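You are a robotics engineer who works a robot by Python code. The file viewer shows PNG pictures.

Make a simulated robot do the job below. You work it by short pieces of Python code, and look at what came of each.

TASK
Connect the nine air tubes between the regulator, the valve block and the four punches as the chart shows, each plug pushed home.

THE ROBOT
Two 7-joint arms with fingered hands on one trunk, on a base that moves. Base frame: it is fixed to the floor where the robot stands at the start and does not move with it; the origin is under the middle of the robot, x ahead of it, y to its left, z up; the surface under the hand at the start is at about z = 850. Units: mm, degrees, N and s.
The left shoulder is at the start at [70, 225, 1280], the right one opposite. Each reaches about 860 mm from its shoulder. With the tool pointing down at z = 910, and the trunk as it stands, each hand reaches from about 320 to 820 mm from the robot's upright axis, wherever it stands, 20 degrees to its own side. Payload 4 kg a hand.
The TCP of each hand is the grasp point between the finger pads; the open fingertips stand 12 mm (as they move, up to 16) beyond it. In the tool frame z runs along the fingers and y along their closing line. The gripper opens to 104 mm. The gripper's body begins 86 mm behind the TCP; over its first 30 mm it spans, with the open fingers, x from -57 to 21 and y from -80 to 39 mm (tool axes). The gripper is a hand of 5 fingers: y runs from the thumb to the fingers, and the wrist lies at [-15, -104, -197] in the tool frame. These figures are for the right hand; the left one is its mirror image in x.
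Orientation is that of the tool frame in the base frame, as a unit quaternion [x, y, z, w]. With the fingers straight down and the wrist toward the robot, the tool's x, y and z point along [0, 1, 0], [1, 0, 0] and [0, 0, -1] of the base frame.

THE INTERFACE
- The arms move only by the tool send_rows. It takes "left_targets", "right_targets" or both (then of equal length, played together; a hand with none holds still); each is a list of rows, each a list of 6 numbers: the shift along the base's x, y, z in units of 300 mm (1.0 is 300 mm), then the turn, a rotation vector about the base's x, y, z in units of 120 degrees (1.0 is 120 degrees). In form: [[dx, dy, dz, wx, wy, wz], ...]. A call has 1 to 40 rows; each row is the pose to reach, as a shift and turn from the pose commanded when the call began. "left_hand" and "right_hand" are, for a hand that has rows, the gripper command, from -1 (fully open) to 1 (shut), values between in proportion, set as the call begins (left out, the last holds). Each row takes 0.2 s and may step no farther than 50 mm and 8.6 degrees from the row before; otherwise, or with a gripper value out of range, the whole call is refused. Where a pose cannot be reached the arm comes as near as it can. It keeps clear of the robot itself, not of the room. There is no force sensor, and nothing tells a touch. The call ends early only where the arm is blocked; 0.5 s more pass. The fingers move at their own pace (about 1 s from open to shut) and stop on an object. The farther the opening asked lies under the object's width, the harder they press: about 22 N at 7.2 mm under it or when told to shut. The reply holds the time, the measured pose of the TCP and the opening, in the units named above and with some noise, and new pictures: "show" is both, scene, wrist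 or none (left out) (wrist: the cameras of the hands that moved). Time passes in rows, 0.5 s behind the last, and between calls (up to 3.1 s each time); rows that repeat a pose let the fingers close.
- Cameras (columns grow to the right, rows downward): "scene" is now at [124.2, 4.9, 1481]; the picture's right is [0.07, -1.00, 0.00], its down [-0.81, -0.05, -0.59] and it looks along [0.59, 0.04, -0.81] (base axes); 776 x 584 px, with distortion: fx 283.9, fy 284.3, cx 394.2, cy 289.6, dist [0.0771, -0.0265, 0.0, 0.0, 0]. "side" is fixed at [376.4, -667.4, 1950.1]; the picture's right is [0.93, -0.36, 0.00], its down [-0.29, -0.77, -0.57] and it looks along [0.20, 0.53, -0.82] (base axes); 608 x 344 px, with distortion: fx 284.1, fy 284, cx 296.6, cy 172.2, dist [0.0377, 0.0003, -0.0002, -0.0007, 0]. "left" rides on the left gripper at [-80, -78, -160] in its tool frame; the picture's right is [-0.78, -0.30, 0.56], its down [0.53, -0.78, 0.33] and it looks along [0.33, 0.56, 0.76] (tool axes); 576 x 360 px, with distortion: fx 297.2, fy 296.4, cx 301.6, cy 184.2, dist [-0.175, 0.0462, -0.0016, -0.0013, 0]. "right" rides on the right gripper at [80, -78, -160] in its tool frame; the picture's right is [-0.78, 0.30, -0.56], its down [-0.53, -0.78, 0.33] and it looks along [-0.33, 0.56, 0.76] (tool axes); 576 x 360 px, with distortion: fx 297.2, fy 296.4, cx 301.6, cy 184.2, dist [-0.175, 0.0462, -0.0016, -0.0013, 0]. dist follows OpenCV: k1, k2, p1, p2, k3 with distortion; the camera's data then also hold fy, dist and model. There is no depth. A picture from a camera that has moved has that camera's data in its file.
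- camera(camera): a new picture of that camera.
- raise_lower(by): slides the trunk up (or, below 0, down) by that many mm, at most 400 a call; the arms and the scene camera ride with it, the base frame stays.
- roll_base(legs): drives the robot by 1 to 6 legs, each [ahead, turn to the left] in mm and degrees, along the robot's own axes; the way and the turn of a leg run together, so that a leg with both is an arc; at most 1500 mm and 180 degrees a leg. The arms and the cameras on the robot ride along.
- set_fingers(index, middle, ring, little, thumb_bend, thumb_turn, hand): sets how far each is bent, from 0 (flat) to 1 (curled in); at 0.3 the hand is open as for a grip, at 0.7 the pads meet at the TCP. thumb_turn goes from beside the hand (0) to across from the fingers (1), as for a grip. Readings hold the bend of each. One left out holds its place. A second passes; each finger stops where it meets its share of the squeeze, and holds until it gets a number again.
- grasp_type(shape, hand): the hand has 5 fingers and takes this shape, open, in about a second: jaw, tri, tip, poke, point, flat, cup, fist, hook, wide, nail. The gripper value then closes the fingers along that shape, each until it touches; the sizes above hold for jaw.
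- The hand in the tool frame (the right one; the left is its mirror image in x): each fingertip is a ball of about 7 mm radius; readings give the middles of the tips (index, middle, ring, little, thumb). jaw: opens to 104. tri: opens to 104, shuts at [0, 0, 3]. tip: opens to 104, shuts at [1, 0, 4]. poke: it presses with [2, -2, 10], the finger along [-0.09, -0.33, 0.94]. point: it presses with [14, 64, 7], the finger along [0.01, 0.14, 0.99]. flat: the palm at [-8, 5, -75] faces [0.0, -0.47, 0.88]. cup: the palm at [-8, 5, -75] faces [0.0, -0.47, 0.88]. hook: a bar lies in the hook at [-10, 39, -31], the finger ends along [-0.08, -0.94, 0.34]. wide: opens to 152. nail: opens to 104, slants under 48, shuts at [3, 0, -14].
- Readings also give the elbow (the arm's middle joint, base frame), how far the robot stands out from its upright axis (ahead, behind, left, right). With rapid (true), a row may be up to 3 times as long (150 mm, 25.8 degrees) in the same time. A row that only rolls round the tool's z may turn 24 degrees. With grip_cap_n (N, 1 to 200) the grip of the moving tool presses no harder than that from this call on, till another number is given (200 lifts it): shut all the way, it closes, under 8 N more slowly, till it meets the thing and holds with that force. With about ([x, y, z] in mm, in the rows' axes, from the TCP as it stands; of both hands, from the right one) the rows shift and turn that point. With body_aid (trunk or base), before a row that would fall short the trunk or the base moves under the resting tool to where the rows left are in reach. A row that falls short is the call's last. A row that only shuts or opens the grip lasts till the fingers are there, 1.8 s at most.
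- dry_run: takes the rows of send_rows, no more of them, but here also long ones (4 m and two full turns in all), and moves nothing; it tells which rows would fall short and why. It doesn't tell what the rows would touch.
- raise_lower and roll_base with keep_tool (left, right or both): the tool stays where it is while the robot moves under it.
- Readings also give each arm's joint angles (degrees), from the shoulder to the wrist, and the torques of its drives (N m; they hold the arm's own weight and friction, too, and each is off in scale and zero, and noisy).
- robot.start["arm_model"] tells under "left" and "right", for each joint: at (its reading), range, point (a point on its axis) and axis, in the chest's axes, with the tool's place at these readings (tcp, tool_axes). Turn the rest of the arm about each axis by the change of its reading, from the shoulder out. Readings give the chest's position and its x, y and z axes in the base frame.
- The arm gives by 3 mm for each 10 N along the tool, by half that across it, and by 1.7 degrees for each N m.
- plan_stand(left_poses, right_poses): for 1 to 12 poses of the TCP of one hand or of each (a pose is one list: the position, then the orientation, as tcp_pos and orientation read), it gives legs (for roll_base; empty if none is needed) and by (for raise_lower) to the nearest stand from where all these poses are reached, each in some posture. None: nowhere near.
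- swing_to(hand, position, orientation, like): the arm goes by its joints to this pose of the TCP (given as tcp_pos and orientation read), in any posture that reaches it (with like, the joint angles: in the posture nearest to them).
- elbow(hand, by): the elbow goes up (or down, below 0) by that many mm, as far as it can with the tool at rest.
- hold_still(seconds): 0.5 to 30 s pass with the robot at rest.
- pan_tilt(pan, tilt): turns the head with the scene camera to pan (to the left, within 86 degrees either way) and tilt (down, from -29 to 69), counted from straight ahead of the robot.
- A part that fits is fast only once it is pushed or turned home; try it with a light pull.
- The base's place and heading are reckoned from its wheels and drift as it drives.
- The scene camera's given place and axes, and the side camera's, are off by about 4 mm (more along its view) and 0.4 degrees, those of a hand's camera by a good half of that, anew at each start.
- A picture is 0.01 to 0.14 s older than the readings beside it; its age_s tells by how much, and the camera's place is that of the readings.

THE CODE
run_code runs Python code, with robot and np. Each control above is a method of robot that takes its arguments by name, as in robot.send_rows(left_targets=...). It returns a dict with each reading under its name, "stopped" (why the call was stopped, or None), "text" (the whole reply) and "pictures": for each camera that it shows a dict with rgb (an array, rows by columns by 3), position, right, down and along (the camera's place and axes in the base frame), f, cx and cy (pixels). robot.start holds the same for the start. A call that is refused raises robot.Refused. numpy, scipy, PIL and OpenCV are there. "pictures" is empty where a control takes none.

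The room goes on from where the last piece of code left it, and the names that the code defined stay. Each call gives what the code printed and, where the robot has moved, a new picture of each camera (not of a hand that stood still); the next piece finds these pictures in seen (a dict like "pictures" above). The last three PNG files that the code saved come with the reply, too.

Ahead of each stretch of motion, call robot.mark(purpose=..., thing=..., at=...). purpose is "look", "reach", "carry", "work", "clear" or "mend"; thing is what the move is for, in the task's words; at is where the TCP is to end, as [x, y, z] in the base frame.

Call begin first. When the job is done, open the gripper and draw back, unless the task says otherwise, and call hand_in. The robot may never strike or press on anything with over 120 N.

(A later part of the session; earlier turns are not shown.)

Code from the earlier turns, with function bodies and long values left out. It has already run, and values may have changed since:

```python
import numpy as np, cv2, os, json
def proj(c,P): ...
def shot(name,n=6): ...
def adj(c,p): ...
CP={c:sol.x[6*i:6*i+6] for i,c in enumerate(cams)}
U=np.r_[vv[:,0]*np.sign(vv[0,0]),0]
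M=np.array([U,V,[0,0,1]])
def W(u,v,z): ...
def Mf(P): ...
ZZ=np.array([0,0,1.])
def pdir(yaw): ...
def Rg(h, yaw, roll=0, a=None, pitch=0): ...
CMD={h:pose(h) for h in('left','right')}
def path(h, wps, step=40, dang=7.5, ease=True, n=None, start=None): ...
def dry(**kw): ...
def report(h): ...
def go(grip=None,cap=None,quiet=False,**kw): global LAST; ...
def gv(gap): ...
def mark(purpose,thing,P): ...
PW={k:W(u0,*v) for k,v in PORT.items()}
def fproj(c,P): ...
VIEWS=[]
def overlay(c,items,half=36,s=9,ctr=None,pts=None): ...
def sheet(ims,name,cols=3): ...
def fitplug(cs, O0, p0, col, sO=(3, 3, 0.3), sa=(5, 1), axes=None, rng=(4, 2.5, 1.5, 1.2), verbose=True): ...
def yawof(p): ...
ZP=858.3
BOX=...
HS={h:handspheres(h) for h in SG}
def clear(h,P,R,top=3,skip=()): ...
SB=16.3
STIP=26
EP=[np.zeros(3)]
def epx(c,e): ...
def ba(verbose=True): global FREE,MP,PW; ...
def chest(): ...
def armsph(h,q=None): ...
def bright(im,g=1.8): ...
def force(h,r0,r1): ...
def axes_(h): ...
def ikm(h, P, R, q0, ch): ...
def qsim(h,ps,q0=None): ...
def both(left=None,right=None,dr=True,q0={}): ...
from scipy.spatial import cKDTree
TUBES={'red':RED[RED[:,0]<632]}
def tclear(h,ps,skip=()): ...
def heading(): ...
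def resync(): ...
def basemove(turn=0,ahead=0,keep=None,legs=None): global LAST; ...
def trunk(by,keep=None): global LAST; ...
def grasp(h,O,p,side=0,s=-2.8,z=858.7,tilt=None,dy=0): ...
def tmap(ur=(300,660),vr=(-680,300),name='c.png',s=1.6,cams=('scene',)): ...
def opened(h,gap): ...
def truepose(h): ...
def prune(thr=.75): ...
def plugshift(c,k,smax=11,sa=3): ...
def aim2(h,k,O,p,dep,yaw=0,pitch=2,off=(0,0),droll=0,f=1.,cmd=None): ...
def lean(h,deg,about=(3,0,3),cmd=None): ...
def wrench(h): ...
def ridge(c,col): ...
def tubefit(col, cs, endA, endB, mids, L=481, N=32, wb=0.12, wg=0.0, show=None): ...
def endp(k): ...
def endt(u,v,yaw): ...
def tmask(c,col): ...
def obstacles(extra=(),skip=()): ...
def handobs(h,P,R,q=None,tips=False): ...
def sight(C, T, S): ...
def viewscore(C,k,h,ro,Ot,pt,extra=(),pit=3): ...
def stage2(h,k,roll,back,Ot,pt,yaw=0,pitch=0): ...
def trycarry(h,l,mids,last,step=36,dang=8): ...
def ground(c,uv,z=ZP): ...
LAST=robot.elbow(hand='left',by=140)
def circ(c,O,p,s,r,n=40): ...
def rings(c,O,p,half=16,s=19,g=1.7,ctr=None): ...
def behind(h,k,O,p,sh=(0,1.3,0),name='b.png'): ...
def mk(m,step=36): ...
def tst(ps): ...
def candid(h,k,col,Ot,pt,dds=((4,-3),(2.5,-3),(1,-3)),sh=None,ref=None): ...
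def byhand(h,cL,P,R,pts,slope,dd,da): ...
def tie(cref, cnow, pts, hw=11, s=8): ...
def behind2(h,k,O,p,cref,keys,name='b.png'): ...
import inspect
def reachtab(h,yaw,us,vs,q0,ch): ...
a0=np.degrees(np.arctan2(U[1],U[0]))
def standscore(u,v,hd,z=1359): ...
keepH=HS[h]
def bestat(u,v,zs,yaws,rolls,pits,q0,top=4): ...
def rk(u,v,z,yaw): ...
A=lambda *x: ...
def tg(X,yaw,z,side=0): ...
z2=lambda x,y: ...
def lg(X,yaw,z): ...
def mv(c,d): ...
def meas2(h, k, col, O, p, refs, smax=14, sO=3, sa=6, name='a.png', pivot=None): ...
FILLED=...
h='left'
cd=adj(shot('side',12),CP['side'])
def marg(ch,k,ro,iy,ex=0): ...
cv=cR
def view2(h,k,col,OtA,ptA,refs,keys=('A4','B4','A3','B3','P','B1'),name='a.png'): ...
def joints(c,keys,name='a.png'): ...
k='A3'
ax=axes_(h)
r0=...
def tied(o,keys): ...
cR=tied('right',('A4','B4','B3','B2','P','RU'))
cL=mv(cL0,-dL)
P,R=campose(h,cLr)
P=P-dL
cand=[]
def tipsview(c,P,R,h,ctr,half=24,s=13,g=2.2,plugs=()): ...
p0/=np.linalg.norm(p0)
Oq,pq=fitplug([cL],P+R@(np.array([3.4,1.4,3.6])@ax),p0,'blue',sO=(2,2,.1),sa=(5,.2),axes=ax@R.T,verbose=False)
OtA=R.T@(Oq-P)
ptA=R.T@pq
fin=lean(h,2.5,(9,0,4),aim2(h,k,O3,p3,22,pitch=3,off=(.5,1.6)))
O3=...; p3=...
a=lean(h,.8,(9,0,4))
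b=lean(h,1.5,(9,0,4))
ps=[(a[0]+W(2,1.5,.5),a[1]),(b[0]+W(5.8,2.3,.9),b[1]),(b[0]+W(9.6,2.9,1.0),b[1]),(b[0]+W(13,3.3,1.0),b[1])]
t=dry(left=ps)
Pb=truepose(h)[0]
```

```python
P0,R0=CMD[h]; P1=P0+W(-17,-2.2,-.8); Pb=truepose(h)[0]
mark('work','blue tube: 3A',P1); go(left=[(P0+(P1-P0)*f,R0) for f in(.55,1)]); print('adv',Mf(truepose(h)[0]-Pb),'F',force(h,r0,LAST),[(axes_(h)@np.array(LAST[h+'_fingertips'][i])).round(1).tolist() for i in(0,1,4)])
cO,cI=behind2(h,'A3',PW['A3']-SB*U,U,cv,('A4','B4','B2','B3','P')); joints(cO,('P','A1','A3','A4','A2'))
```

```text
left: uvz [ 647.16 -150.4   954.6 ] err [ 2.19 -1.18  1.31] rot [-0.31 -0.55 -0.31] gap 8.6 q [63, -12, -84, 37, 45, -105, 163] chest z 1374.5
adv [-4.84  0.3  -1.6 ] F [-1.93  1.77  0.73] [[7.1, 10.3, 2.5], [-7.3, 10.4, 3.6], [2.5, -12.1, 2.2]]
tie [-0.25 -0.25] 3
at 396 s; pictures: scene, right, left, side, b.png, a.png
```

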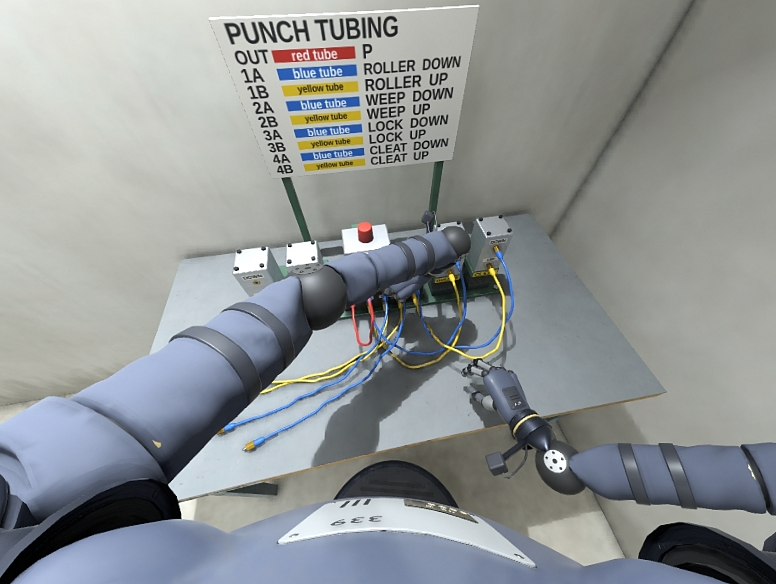

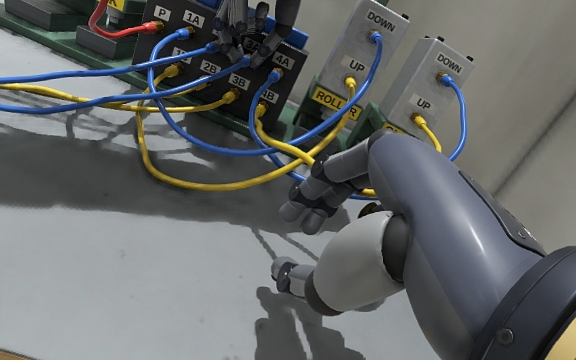

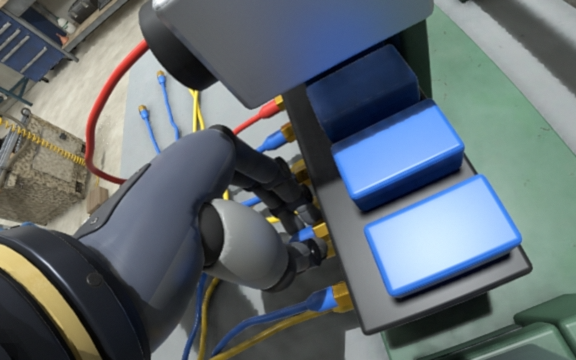

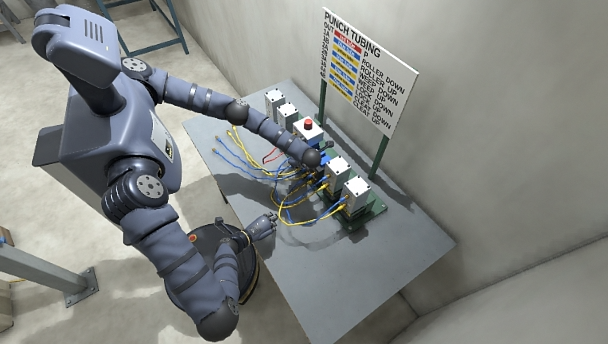

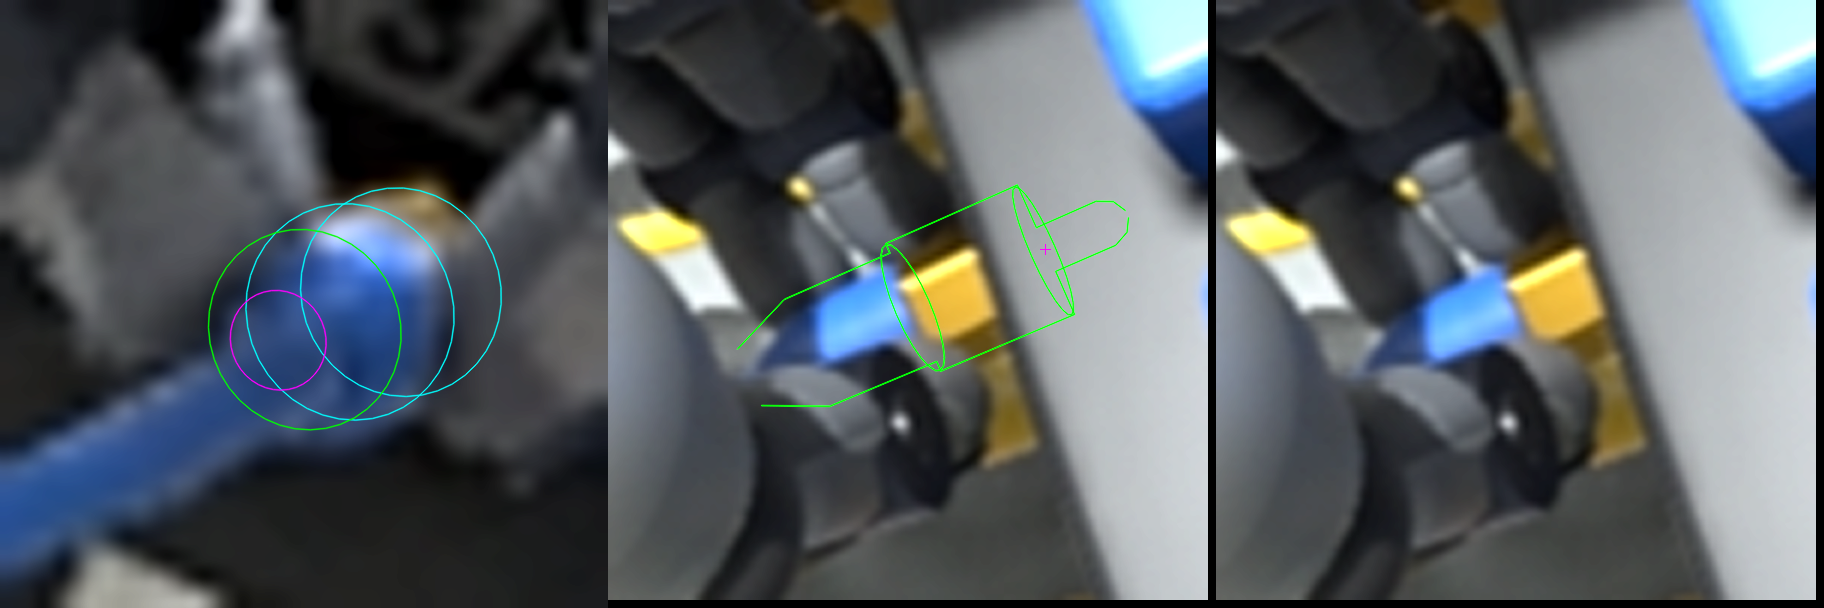

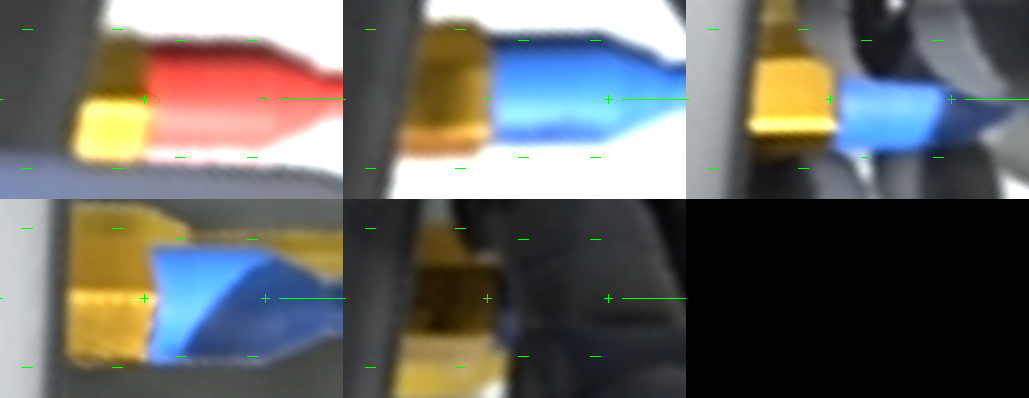

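```python
P0,R0=CMD[h]; P1=P0+W(-3.2,.3,-.3); Pb=truepose(h)[0]
mark('work','blue tube: 3A',P1); go(left=[(P1,R0)]); print('adv',Mf(truepose(h)[0]-Pb),'F',force(h,r0,LAST),[(axes_(h)@np.array(LAST[h+'_fingertips'][i])).round(1).tolist() for i in(0,1,4)])
cO=adj(shot(h,8),CP[h]); joints(cO,('P','A1','A3','A4','A2'))
FILLED.add('A3'); cs=adj(shot('scene',8),CP['scene']); cR=adj(shot('right',6),CP['right'])
TUBES['bc']=tubefit('blue',[cs,cR],endp('A2'),endt(428,290,96),[A(580,-95,938),A(520,-50,910),A(470,50,870),A(440,180,855)])
TUBES['bd']=tubefit('blue',[cs,cR],endp('A3'),endt(378,225,100),[A(580,-145,935),A(510,-95,900),A(440,0,865),A(395,120,855)])
print(TUBES['bc'][::8].round().astype(int).tolist(),TUBES['bd'][::8].round().astype(int).tolist())
```

```text
left: uvz [ 644.8  -152.22  955.2 ] err [ 3.03 -3.31  2.21] rot [-0.18 -0.43 -0.32] gap 8.1 q [63, -12, -84, 38, 45, -106, 163] chest z 1374.5
adv [-1.92  0.44  0.25] F [-2.41  2.19  0.12] [[8.4, 10.0, 2.1], [-8.4, 10.0, 4.0], [3.0, -12.4, 2.6]]
[[631, -107, 951], [579, -96, 938], [536, -67, 917], [506, -24, 899], [481, 21, 877], [469, 71, 857], [456, 126, 855], [440, 179, 855], [431, 234, 856]] [[631, -151, 951], [578, -144, 936], [534, -118, 913], [503, -77, 894], [470, -35, 874], [452, 15, 858], [433, 67, 854], [410, 118, 855], [392, 171, 858]]
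at 397 s; pictures: scene, side, a.png
```

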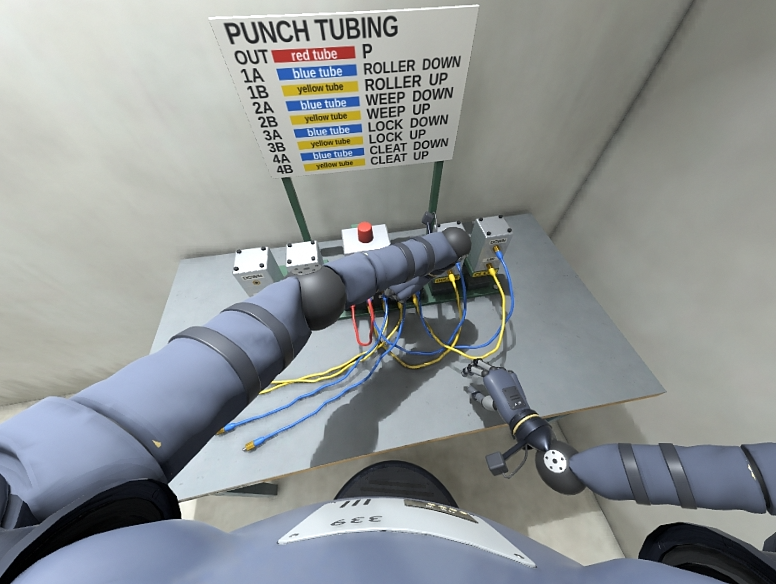

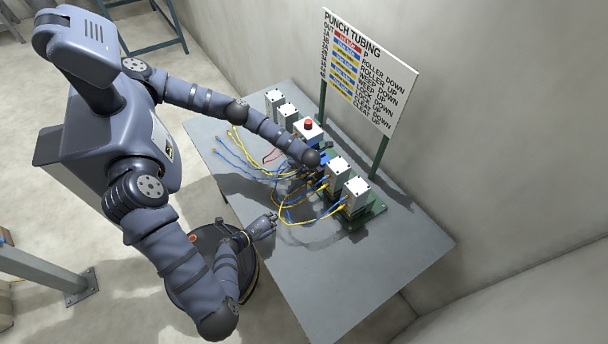

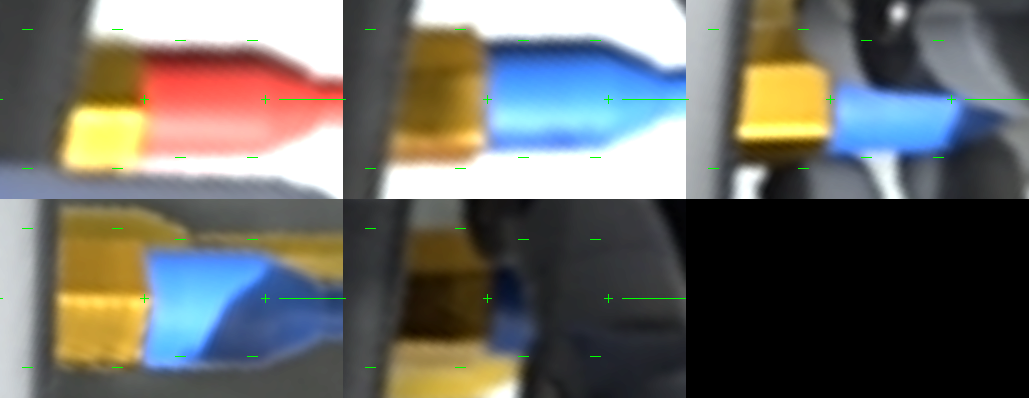

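```python
hr='right'; axR=axes_(hr); OtR=np.array([5.5,-2,3.5])@axR; ptR=np.array([1,-.08,0])@axR; ptR/=np.linalg.norm(ptR)
PICK={'y1':(530,325,78),'y2':(484,300,92),'Bc':(425,285,98),'Bd':(375,215,105)}
def fast(P,R,ch,q0):
    q,e,m=ikm(hr,P,R,q0,ch); return int(round(m if e<1.5 else -e))
def standscore(u,v,hd,z,rolls=(5,20)):
    ch=np.r_[W(u,v,z),hd+a0]; out={}
    for kk,(pu,pv,py_) in PICK.items(): out[kk]=fast(*grasp(hr,W(pu,pv,ZP),pdir(py_),s=-4,z=861),ch,[40,20,-90,90,0,-80,110])
    for kk in('LU','WU','LD','WD'):
        out[kk]=[min(fast(*stage2(hr,kk,ro_,17,OtR,ptR,pitch=2),ch,[55,0,-70,55,35,-100,155]),fast(*lean(hr,2,(9,0,4),stage2(hr,kk,ro_,-20,OtR,ptR,pitch=2)),ch,[55,0,-70,55,35,-100,155])) for ro_ in rolls]
    return out
import time; t0=time.time()
for u,v,hd in((0,250,5),(0,330,0),(40,250,5),(40,300,0),(40,330,5),(80,300,0),(40,330,-8)):
    for z in(1440,): print(u,v,hd,z,standscore(u,v,hd,z))
print(time.time()-t0)
for kk in('LU','WU','LD','WD'):
    fill={'LU':['WU'],'WU':[],'LD':['WU','LU'],'WD':['WU','LU','LD']}[kk]; FILLED|=set(fill)
    print(kk,[(ro_,clear(hr,*lean(hr,2,(9,0,4),stage2(hr,kk,ro_,-9.7,OtR,ptR)),top=3)) for ro_ in(0,10,20,35)]); FILLED-=set(fill)
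```

```text
0 250 5 1440 {'y1': 22, 'y2': 33, 'Bc': 39, 'Bd': 44, 'LU': [17, 23], 'WU': [14, 22], 'LD': [14, 14], 'WD': [14, 15]}
0 330 0 1440 {'y1': 30, 'y2': 40, 'Bc': 46, 'Bd': 43, 'LU': [22, 28], 'WU': [18, 25], 'LD': [15, 18], 'WD': [14, 17]}
40 250 5 1440 {'y1': 25, 'y2': 35, 'Bc': 40, 'Bd': 41, 'LU': [15, 19], 'WU': [13, 18], 'LD': [12, 15], 'WD': [9, 14]}
40 300 0 1440 {'y1': 28, 'y2': 38, 'Bc': 44, 'Bd': 41, 'LU': [17, 23], 'WU': [15, 20], 'LD': [15, 15], 'WD': [12, 16]}
40 330 5 1440 {'y1': 38, 'y2': 47, 'Bc': 45, 'Bd': 38, 'LU': [17, 23], 'WU': [15, 19], 'LD': [14, 16], 'WD': [11, 15]}
80 300 0 1440 {'y1': 30, 'y2': 39, 'Bc': 42, 'Bd': 37, 'LU': [14, 19], 'WU': [11, 18], 'LD': [12, 14], 'WD': [8, 14]}
40 330 -8 1440 {'y1': 24, 'y2': 35, 'Bc': 41, 'Bd': 41, 'LU': [20, 27], 'WU': [13, 23], 'LD': [15, 18], 'WD': [14, 17]}
19.780843257904053
LU [(0, [(5.7, 'L', 33), (25.0, 'W', 10), (40.3, 'block', 22)]), (10, [(5.7, 'L', 33), (36.3, 'block', 20), (38.7, 'W', 10)]), (20, [(5.7, 'L', 33), (28.6, 'block', 20), (37.2, 'Ldie', 24)]), (35, [(5.7, 'L', 33), (19.9, 'block', 20), (29.7, 'reg', 16)])]
WU [(0, [(5.7, 'W', 33), (36.3, 'L', 20), (41.5, 'Wdie', 24)]), (10, [(5.7, 'W', 33), (30.8, 'L', 20), (39.3, 'Wdie', 24)]), (20, [(5.7, 'W', 33), (21.7, 'L', 16), (37.2, 'Wdie', 24)]), (35, [(5.7, 'W', 33), (13.9, 'L', 16), (34.5, 'Wdie', 24)])]
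LD [(0, [(8.8, 'L', 24), (31.7, 'W', 32), (49.2, 'plugLU', 25)]), (10, [(8.8, 'L', 24), (42.0, 'W', 32), (46.8, 'plugLU', 25)]), (20, [(8.8, 'L', 24), (42.4, 'reg', 16), (44.4, 'plugLU', 25)]), (35, [(8.8, 'L', 24), (27.0, 'reg', 16), (41.3, 'plugLU', 25)])]
WD [(0, [(8.8, 'W', 24), (36.3, 'L', 20), (49.2, 'plugWU', 25)]), (10, [(8.8, 'W', 24), (30.8, 'L', 20), (46.8, 'plugWU', 25)]), (20, [(8.8, 'W', 24), (26.6, 'L', 20), (44.4, 'plugWU', 25)]), (35, [(8.8, 'W', 24), (14.7, 'L', 16), (41.3, 'plugWU', 25)])]
at 397 s; pictures: none, as the robot has not moved
```

```python
h='left'; P0,R0=CMD[h]; l0=[(P0+W(2.5,0,0),R0)]
wps=[(P0+W(-10,-3,25),Rg(h,-1,4,pitch=2)),(W(585,-156,975),Rg(h,-20,5,pitch=0)),(W(505,-150,965),Rg(h,-48,5)),(W(432,-85,962),Rg(h,-70,-2,pitch=4)),(W(420,80,960),Rg(h,-88,-20,pitch=8))]
pl=path(h,wps,start=l0[-1]); HS[h]=opened(h,19); print(len(pl),tclear(h,pl[1:]),[clear(h,*q,top=1)[0][:2] for q in l0+pl[:4]]); HS[h]=keepH
qs=both(left=l0+pl); print([round(m) for m in qsim(h,pl)[1]])
def sweep(legs,qL,qR,dz=0,n=12):
    c,_=chest(); S=np.vstack([armsph('left',qL),armsph('right',qR)]); S=np.c_[S[:,:3]@M.T,S[:,3]]; c=Mf(c); hd0=np.radians(heading()-a0); x=c[:2].copy(); hd=hd0; out=[]
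    T=cKDTree(np.vstack(list(TUBES.values())))
    for a,t in legs:
        row=[]
        for i in range(n):
            x=x+a/n*np.array([np.cos(hd+np.radians(t)/n/2),np.sin(hd+np.radians(t)/n/2)]); hd+=np.radians(t)/n; d=hd-hd0; Q=np.array([[np.cos(d),-np.sin(d)],[np.sin(d),np.cos(d)]])
            C=np.c_[(S[:,:2]-c[:2])@Q.T+x,S[:,2]+dz]
            m=min((np.linalg.norm(np.maximum(np.maximum(np.array(b).reshape(3,2)[:,0]-C,C-np.array(b).reshape(3,2)[:,1]),0),axis=1)-S[:,3]).min() for b in BOX.values())
            col=max((x+np.array([[np.cos(hd),-np.sin(hd)],[np.sin(hd),np.cos(hd)]])@np.array(q))[0] for q in((-250,110),(-250,-110),(-80,110),(-80,-110)))
            row.append((m,(T.query(C)[0]-S[:,3]).min(),(np.linalg.norm(C[:,:2]-[-666,415],axis=1)-S[:,3]-60).min(),np.linalg.norm(x-[345,450])-270,305-col,(C[:,1]-S[:,3]).min()+1000,(C[:,0]-S[:,3]).min()+1000))
        print((a,t),'end',x.round(),round(np.degrees(hd)),'machine,tubes,post,leg,column,v+1000,u+1000',np.min(row,0).round())
sweep([(-80,-58),(-215,0),(20,76)],qs['left'][-1],LAST['right_joint angles'],dz=64)
print([Mf(x).round() for x in ground(cd,[(13,325),(12,283),(14,244)],0)],[Mf(x).round() for x in ground(cs,[(570,435),(622,550)],0)])
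```

```text
16 {'red': (29, 4), 'y3': (86, 6), 'bb': (51, 6), 'y4': (53, 3), 'ba': (27, 0), 'y2': (68, 0), 'y1': (73, 0), 'bc': (31, 0), 'bd': (19, 0)} [(0.1, 'plugA3'), (4.0, 'gauge'), (9.6, 'plugA3'), (16.3, 'plugA3'), (30.5, 'plugA3')]
left 17 margin 1 end q [  28   55 -109  135  -44  -95  125] clear (-2.9, 'plugA3', 30)
arms apart 105 at 8
['left hand would fall short: row 15, 16, 17 (row 15: joint 3, 6, 7 at its end (1 is at the shoulder); short by 20.0 mm and 3.0 degrees; another posture of the arm reaches the last pose; with body_aid the robot looks for a place from which the rows are in reach)']
[7, 6, 7, 9, 10, 11, 13, 14, 12, 10, 7, 2, 2, 10, 9, 9]
(-80, -58) end [33. 32.] -73 machine,tubes,post,leg,column,v+1000,u+1000 [159.  55. 607. 252. 191. 414. 569.]
(-215, 0) end [-31. 238.] -73 machine,tubes,post,leg,column,v+1000,u+1000 [163. 172. 407. 162. 196. 622. 505.]
(20, 76) end [-16. 227.] 3 machine,tubes,post,leg,column,v+1000,u+1000 [214. 118. 448. 154. 266. 661. 543.]
[array([-1016.,   401.,     0.]), array([-1005.,   676.,     0.]), array([-974.,  963.,    0.])] [array([ 314., -940.,    0.]), array([ -95., -912.,    0.])]
at 397 s; pictures: scene, side
```

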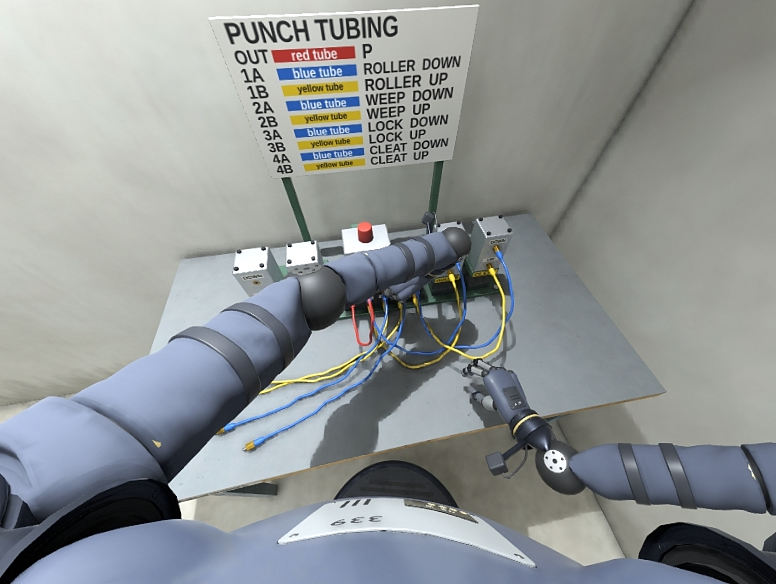

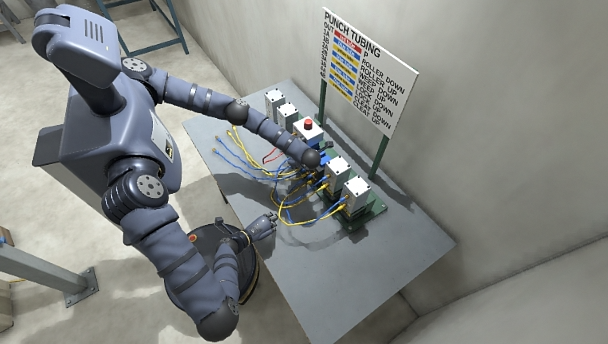

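```python
wps=[(P0+W(-16,-4,23),Rg(h,-2,4,pitch=2)),(W(585,-156,975),Rg(h,-20,5,pitch=0)),(W(505,-150,965),Rg(h,-48,5)),(W(438,-85,955),Rg(h,-76,0,pitch=4)),(W(440,80,945),Rg(h,-105,-16,pitch=8))]
pl=path(h,wps,start=l0[-1]); HS[h]=opened(h,19); print(len(pl),tclear(h,pl[1:]),[clear(h,*q,top=1)[0][:2] for q in l0+pl[:4]]); HS[h]=keepH
qs=both(left=l0+pl); sweep([(-30,-64),(-262,0),(20,82)],qs['left'][-1],LAST['right_joint angles'],dz=64)
if dry(left=l0+pl).startswith('every'):
    mark('clear','blue tube: 3A',pl[-1][0]); go(left=l0,grip=gv(19),quiet=True); go(left=pl)
    cL=adj(shot('left',8),CP['left']); cR=tied('right',('A4','B4','B3','B2','P','RU'))
    sheet([rings(cR,PW[q]-SB*U,U) for q in('A2','A3','A4')],'a.png',3); cs=tmap((320,700),(-300,450),s=2.2)
```

```text
17 {'red': (25, 9), 'y3': (86, 6), 'bb': (50, 6), 'y4': (53, 3), 'ba': (26, 0), 'y2': (66, 0), 'y1': (72, 0), 'bc': (32, 0), 'bd': (18, 0)} [(0.1, 'plugA3'), (5.1, 'plugA3'), (9.2, 'plugA3'), (17.9, 'plugA3'), (31.6, 'plugA3')]
left 18 margin 6 end q [  52   61 -129  133  -40  -72  129] clear (-2.9, 'plugA3', 30)
arms apart 105 at 8
['every row is in reach']
(-30, -64) end [68. -0.] -79 machine,tubes,post,leg,column,v+1000,u+1000 [157.  26. 617. 258. 144. 413. 574.]
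(-262, 0) end [ 18. 257.] -79 machine,tubes,post,leg,column,v+1000,u+1000 [163. 133. 373. 110. 148. 603. 523.]
(20, 82) end [ 32. 246.] 3 machine,tubes,post,leg,column,v+1000,u+1000 [208.  98. 430. 104. 207. 679. 559.]
left: uvz [439.35  79.76 944.2 ] err [-0.65 -0.24 -0.8 ] rot [-0.11 -0.04 -0.19] gap 19.7 q [54, 61, -131, 133, -40, -73, 130] chest z 1374.4
tie [[-0.5, -0.5, 0.98], [-0.25, -0.5, 0.95], [-0.25, -0.5, 0.98], [-0.25, 0.0, 0.91], [-0.5, -0.75, 0.96]]
at 402 s; pictures: scene, left, side, a.png, c.png
```

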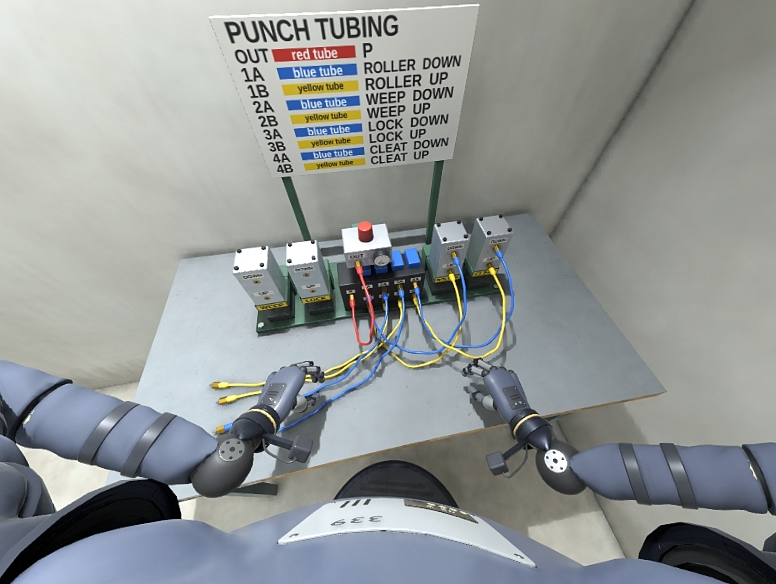

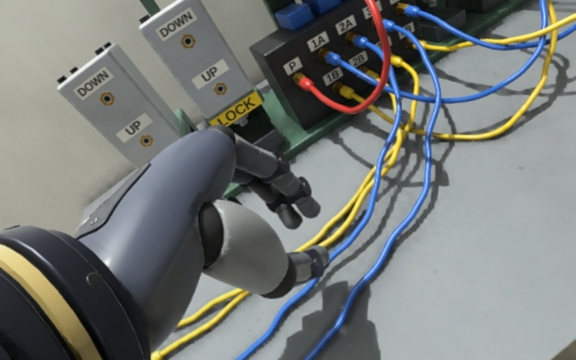

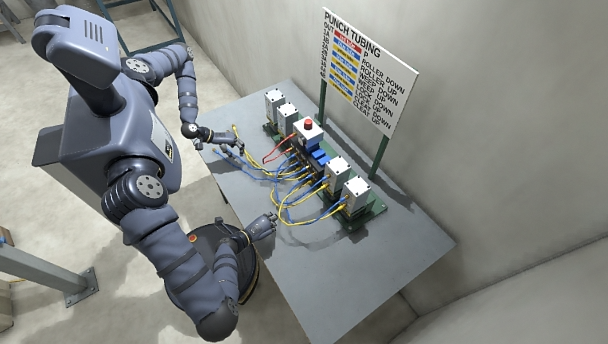

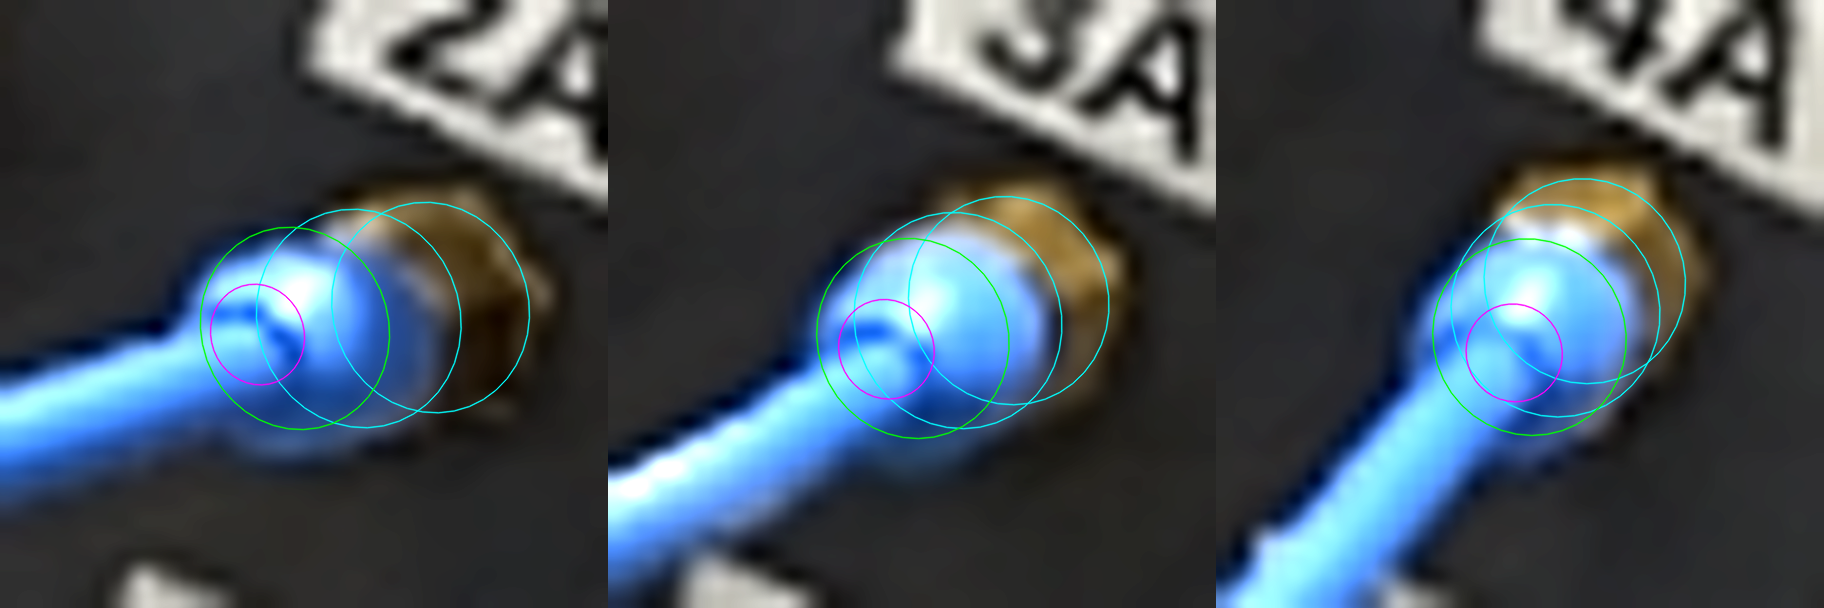

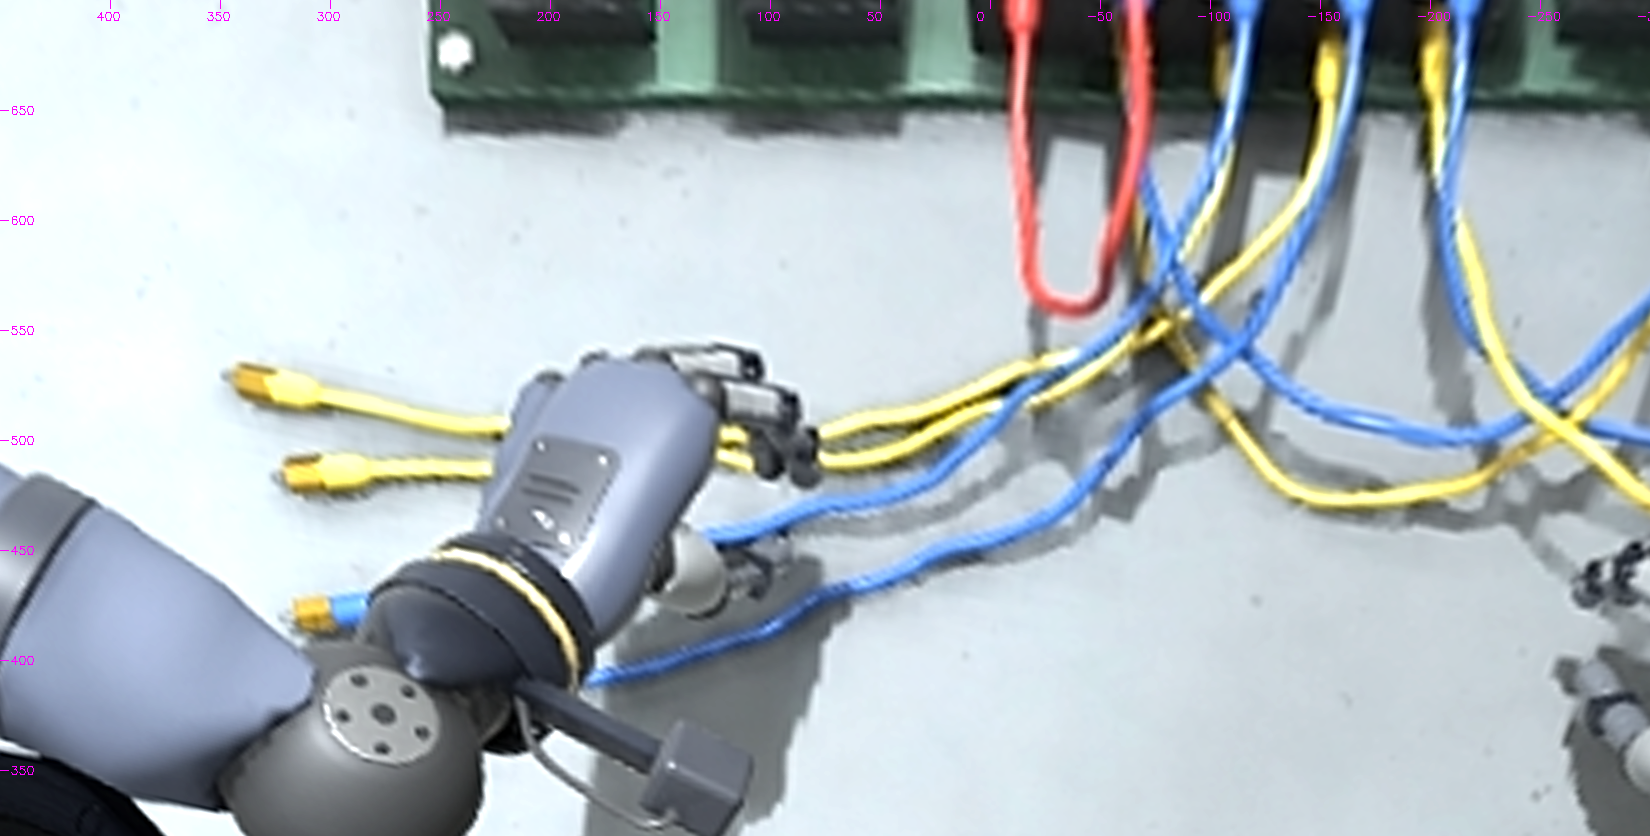

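```python
sheet([rings(cR,PW[q]-SB*U,U,half=20,s=11,g=1.3) for q in('RD','RU','CD','CU','B4','B3','B2','B1')],'a.png',4)
for q in('RD','RU','CD','CU','B4','A4'): print(q,Mf(plugshift(cR,q)[0]).round(1))
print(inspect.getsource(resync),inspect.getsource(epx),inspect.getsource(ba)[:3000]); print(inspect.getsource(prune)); print(len(VIEWS),len(EP))
```

```text
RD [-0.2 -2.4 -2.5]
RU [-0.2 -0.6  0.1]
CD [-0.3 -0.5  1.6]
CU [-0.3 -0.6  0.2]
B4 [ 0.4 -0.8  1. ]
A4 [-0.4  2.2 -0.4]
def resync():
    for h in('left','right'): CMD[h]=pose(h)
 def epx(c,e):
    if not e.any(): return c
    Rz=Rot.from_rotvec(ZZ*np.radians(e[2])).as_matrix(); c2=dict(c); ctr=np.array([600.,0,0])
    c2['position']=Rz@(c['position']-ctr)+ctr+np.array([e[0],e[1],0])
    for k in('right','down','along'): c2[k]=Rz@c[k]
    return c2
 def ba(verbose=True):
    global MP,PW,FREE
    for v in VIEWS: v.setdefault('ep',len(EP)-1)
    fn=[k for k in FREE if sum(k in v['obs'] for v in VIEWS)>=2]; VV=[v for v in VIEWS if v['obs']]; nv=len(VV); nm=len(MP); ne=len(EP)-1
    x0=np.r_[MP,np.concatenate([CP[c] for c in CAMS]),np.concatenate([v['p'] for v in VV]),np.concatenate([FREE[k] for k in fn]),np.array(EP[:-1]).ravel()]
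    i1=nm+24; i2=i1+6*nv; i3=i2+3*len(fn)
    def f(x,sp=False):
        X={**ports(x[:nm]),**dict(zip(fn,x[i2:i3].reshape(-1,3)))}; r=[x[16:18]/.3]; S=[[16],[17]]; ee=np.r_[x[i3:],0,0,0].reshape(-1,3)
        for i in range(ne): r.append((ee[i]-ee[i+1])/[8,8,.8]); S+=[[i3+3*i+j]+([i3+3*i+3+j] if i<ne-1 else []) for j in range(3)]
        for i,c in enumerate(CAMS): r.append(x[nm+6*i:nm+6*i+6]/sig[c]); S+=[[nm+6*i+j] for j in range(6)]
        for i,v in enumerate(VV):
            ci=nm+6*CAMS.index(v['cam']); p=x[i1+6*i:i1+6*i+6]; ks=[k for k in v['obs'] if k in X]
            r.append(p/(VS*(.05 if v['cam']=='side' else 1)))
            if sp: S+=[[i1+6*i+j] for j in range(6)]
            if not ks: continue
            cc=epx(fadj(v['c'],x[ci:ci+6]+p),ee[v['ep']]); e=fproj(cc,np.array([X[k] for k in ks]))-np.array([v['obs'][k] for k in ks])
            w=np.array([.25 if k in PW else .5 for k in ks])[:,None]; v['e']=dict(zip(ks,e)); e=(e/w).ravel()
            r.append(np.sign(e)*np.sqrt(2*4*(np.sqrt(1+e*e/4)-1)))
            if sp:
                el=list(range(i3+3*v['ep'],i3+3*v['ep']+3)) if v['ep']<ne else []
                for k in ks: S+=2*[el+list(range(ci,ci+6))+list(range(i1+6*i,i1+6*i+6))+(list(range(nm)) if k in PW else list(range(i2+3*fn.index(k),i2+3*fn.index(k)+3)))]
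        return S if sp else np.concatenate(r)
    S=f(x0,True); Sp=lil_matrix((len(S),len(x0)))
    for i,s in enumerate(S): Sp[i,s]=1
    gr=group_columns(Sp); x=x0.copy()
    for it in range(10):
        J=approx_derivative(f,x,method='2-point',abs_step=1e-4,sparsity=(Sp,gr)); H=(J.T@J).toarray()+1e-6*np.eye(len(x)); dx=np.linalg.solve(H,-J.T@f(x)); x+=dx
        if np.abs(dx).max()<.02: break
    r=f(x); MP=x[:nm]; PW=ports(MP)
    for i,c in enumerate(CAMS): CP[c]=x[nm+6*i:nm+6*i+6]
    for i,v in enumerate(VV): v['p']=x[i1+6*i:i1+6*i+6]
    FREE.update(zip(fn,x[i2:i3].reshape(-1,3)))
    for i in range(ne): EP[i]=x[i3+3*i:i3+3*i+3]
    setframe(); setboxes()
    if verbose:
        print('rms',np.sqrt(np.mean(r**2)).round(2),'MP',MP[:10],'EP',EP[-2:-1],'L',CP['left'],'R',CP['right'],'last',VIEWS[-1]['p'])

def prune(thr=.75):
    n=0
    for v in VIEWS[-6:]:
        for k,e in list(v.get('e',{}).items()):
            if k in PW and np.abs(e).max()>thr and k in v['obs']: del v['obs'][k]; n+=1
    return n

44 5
at 402 s; pictures: a.png
```

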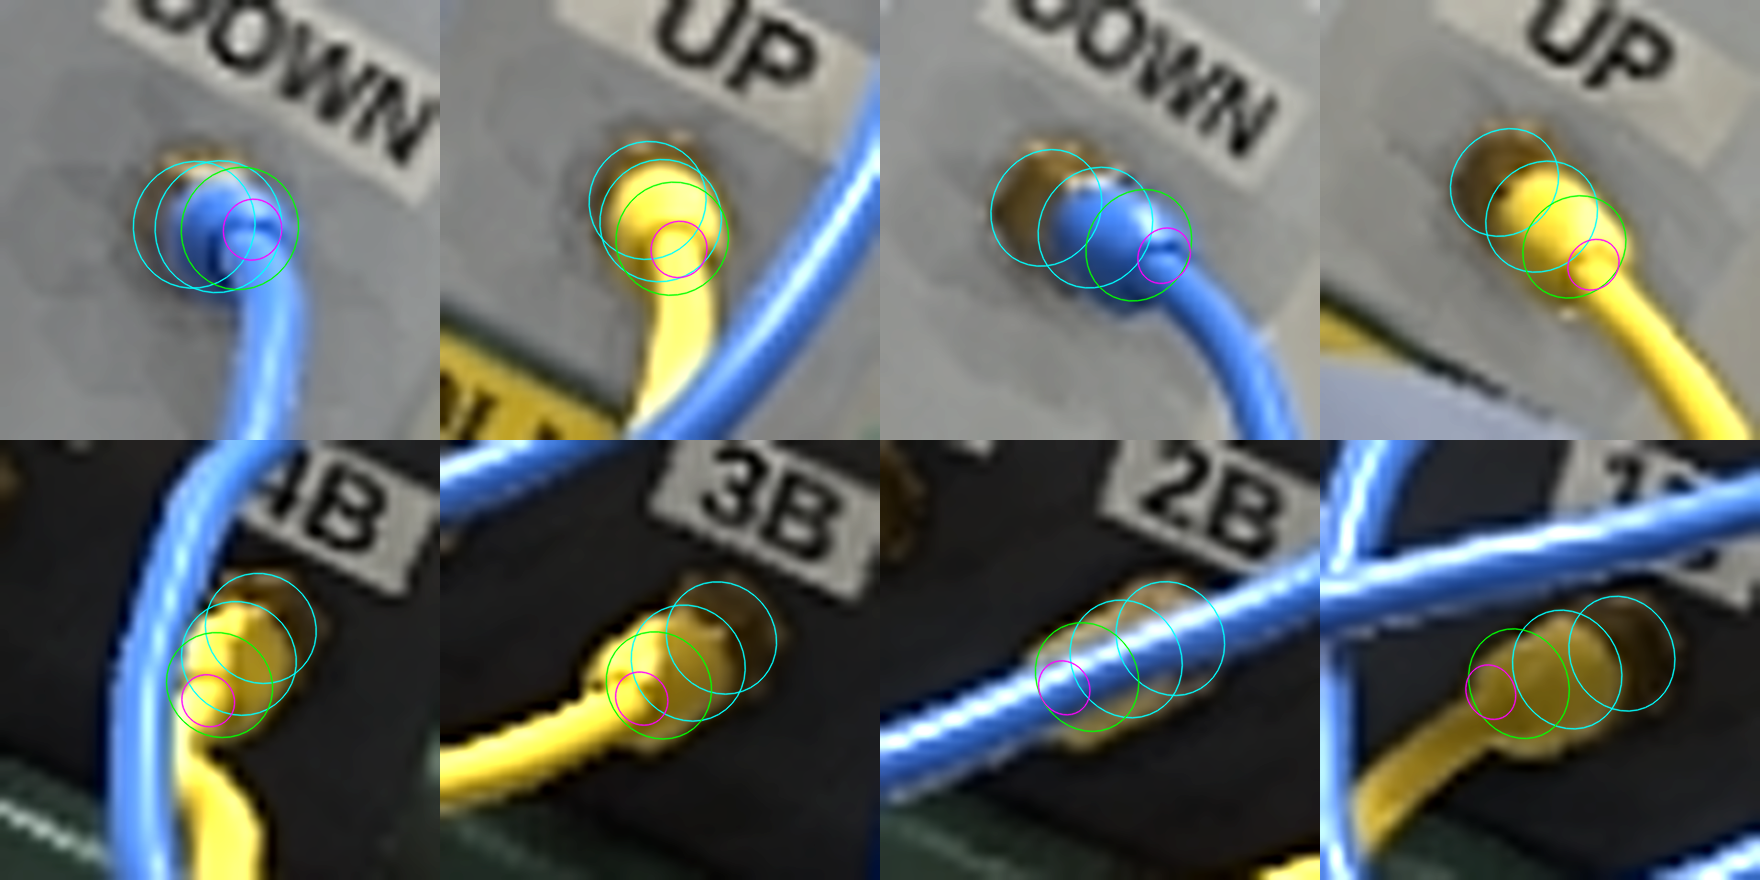

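```python
import inspect
print(report('left'));print(report('right'))
qL=np.array(LAST['left_joint angles']);qR=np.array(LAST['right_joint angles'])
sweep([[-30,-64],[-262,0],[20,82]],qL,qR,dz=62)
print(LAST['text'][:1800])
sheet([bright(shot('scene',4)['rgb'],1.1),cv2.resize(shot('side',4)['rgb'],None,fx=1.6,fy=1.6)],'a.png',2)
```

```text
left: uvz [439.35  79.76 944.2 ] err [-0.65 -0.24 -0.8 ] rot [-0.11 -0.04 -0.19] gap 19.7 q [54, 61, -131, 133, -40, -73, 130] chest z 1374.4
right: uvz [ 398.78 -261.6   907.2 ] err [ 0.78  0.4  -0.8 ] rot [-0.06  0.25 -0.06] gap 23.1 q [36, 58, -110, 115, -64, -54, 134] chest z 1374.4
(-30, -64) end [68.  1.] -79 machine,tubes,post,leg,column,v+1000,u+1000 [158.  27. 616. 257. 144. 413. 573.]
(-262, 0) end [ 18. 258.] -79 machine,tubes,post,leg,column,v+1000,u+1000 [164. 134. 372. 110. 149. 604. 522.]
(20, 82) end [ 32. 247.] 3 machine,tubes,post,leg,column,v+1000,u+1000 [208.  98. 428. 103. 207. 680. 558.]
clock: 401.7
left_tcp_pos: [410.9, 174.8, 944.2]
left_orientation: [0.708, 0.682, 0.009, 0.185]
left_finger_gap: 19.7
left_shape: tri
left_bend: [0.64, 0.62, 0.95, 0.96, 0.63, 1.0]
left_fingertips: [[-7.4, 15.5, 2.8], [9.7, 16.3, 4.1], [25.2, -7.3, -55.3], [36.2, -8.3, -61.4], [0.2, -17.4, 3.3]]
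left_joint angles: [54.3, 60.6, -131.3, 133.1, -40.1, -73.0, 130.2]
left_joint torques: [5.95, 4.83, 1.59, 4.45, -1.09, -0.3, 0.07]
left_elbow: [314.8, 499.0, 1260.1]
right_tcp_pos: [446.7, -167.1, 907.2]
right_orientation: [0.59, 0.757, 0.275, 0.064]
right_finger_gap: 23.1
right_shape: tri
right_bend: [0.62, 0.62, 0.95, 0.97, 0.61, 1.0]
right_fingertips: [[8.8, 17.3, 4.2], [-8.9, 16.8, 3.6], [-24.8, -7.1, -55.4], [-35.8, -9.2, -62.7], [0.1, -18.7, 3.2]]
right_joint angles: [35.8, 58.4, -109.5, 114.7, -63.9, -54.1, 133.8]
right_joint torques: [5.25, 3.61, 1.6, 4.14, -0.72, -0.39, 0.17]
right_elbow: [246.6, -501.5, 1214.6]
left joints allow a turn about the tool's z of: [80.0, -90.0]
trunk travel left (down, up): [-869.0, 71.0]
robot x, y, heading: [91.8, -0.8, -2.2]
stands out: [407.0, 270.0, 580.0, 570.0]
chest position: [89.7, 0.1, 1374.4]
chest axes: [[0.9993, -0.0371, -0.0001], [0.0371, 0.9993, 0.0], [0.0001, 0.0, 1.0]]
head pan, tilt: [3.8, 53.8]
at 402 s; pictures: a.png
```

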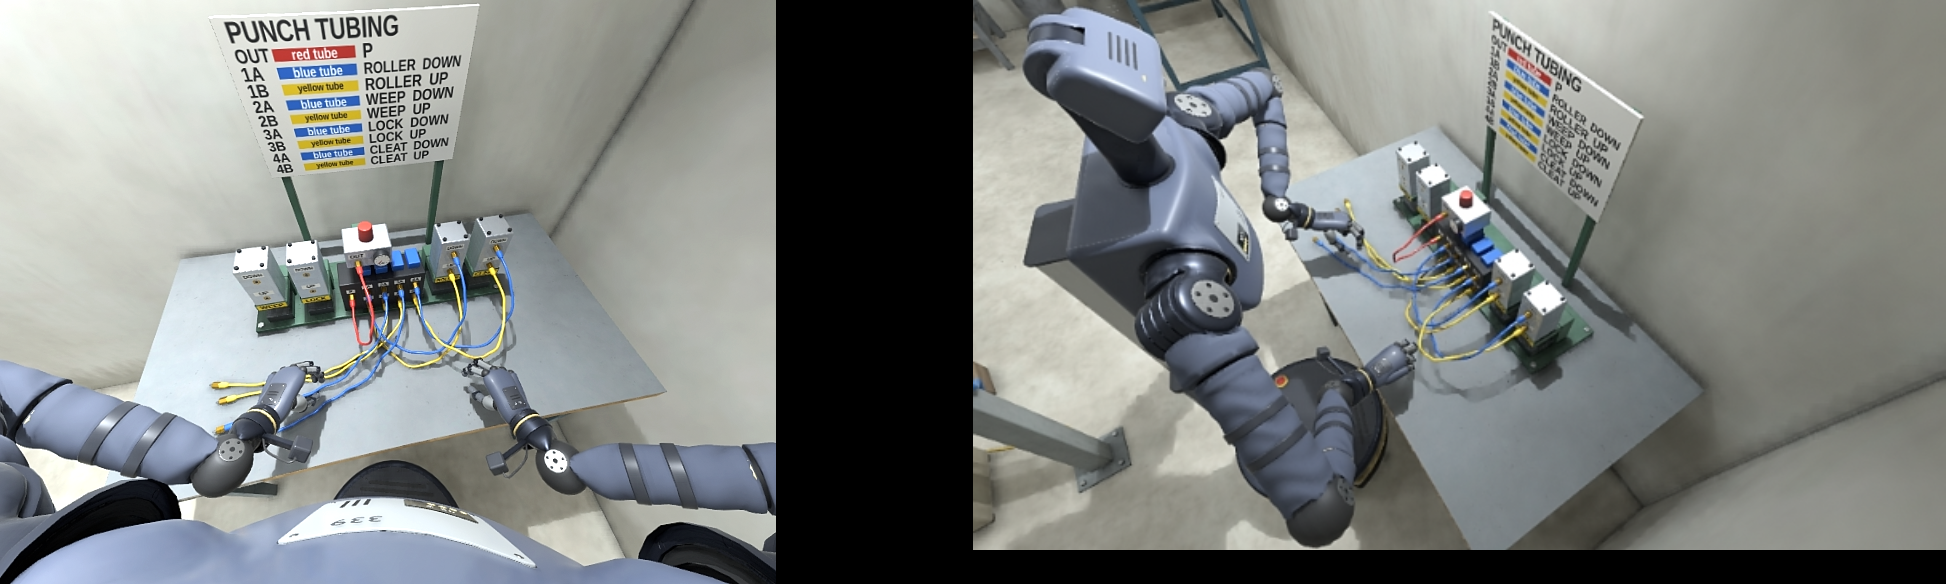

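```python
mark('reach','yellow tube: WEEP UP',W(528,327,885))
trunk(62)
basemove(legs=[[-30,-64],[-262,0],[20,82]])
print(report('left'));print(report('right')); print(heading()-a0,Mf(chest()[0]))
```

```text
chest [90.2, -0.2, 1436.1] stopped None
base [-16.2, 246.5, 17.8] stopped None
scene 4 {'WD': [2.7, 1.6], 'WU': [2.6, 1.4], 'LD': [2.9, 1.9], 'LU': [2.6, 1.9]}
rms 0.49 MP [ 674.43   13.31  -62.29   44.    950.78  898.83  -18.33  940.66  -48.27 1067.43] EP [array([5.32, 7.78, 0.55])] L [ 0.44  2.96 -3.23 -0.17  0.11  0.2 ] R [ 0.98 -0.47  4.71  0.05  0.2   0.2 ] last [ 0.02  0.05  0.02 -0.01  0.    0.01]
left: uvz [ 337.33  453.02 1006.2 ] err [0. 0. 0.] rot [0. 0. 0.] gap 19.7 q [54, 61, -131, 133, -40, -73, 130] chest z 1434.9
right: uvz [411.36 115.62 970.1 ] err [0. 0. 0.] rot [0. 0. 0.] gap 23.1 q [36, 58, -110, 115, -64, -54, 134] chest z 1434.9
4.998100000416747 [  37.54  242.98 1434.9 ]
at 411 s; pictures: scene, right, left, side
```

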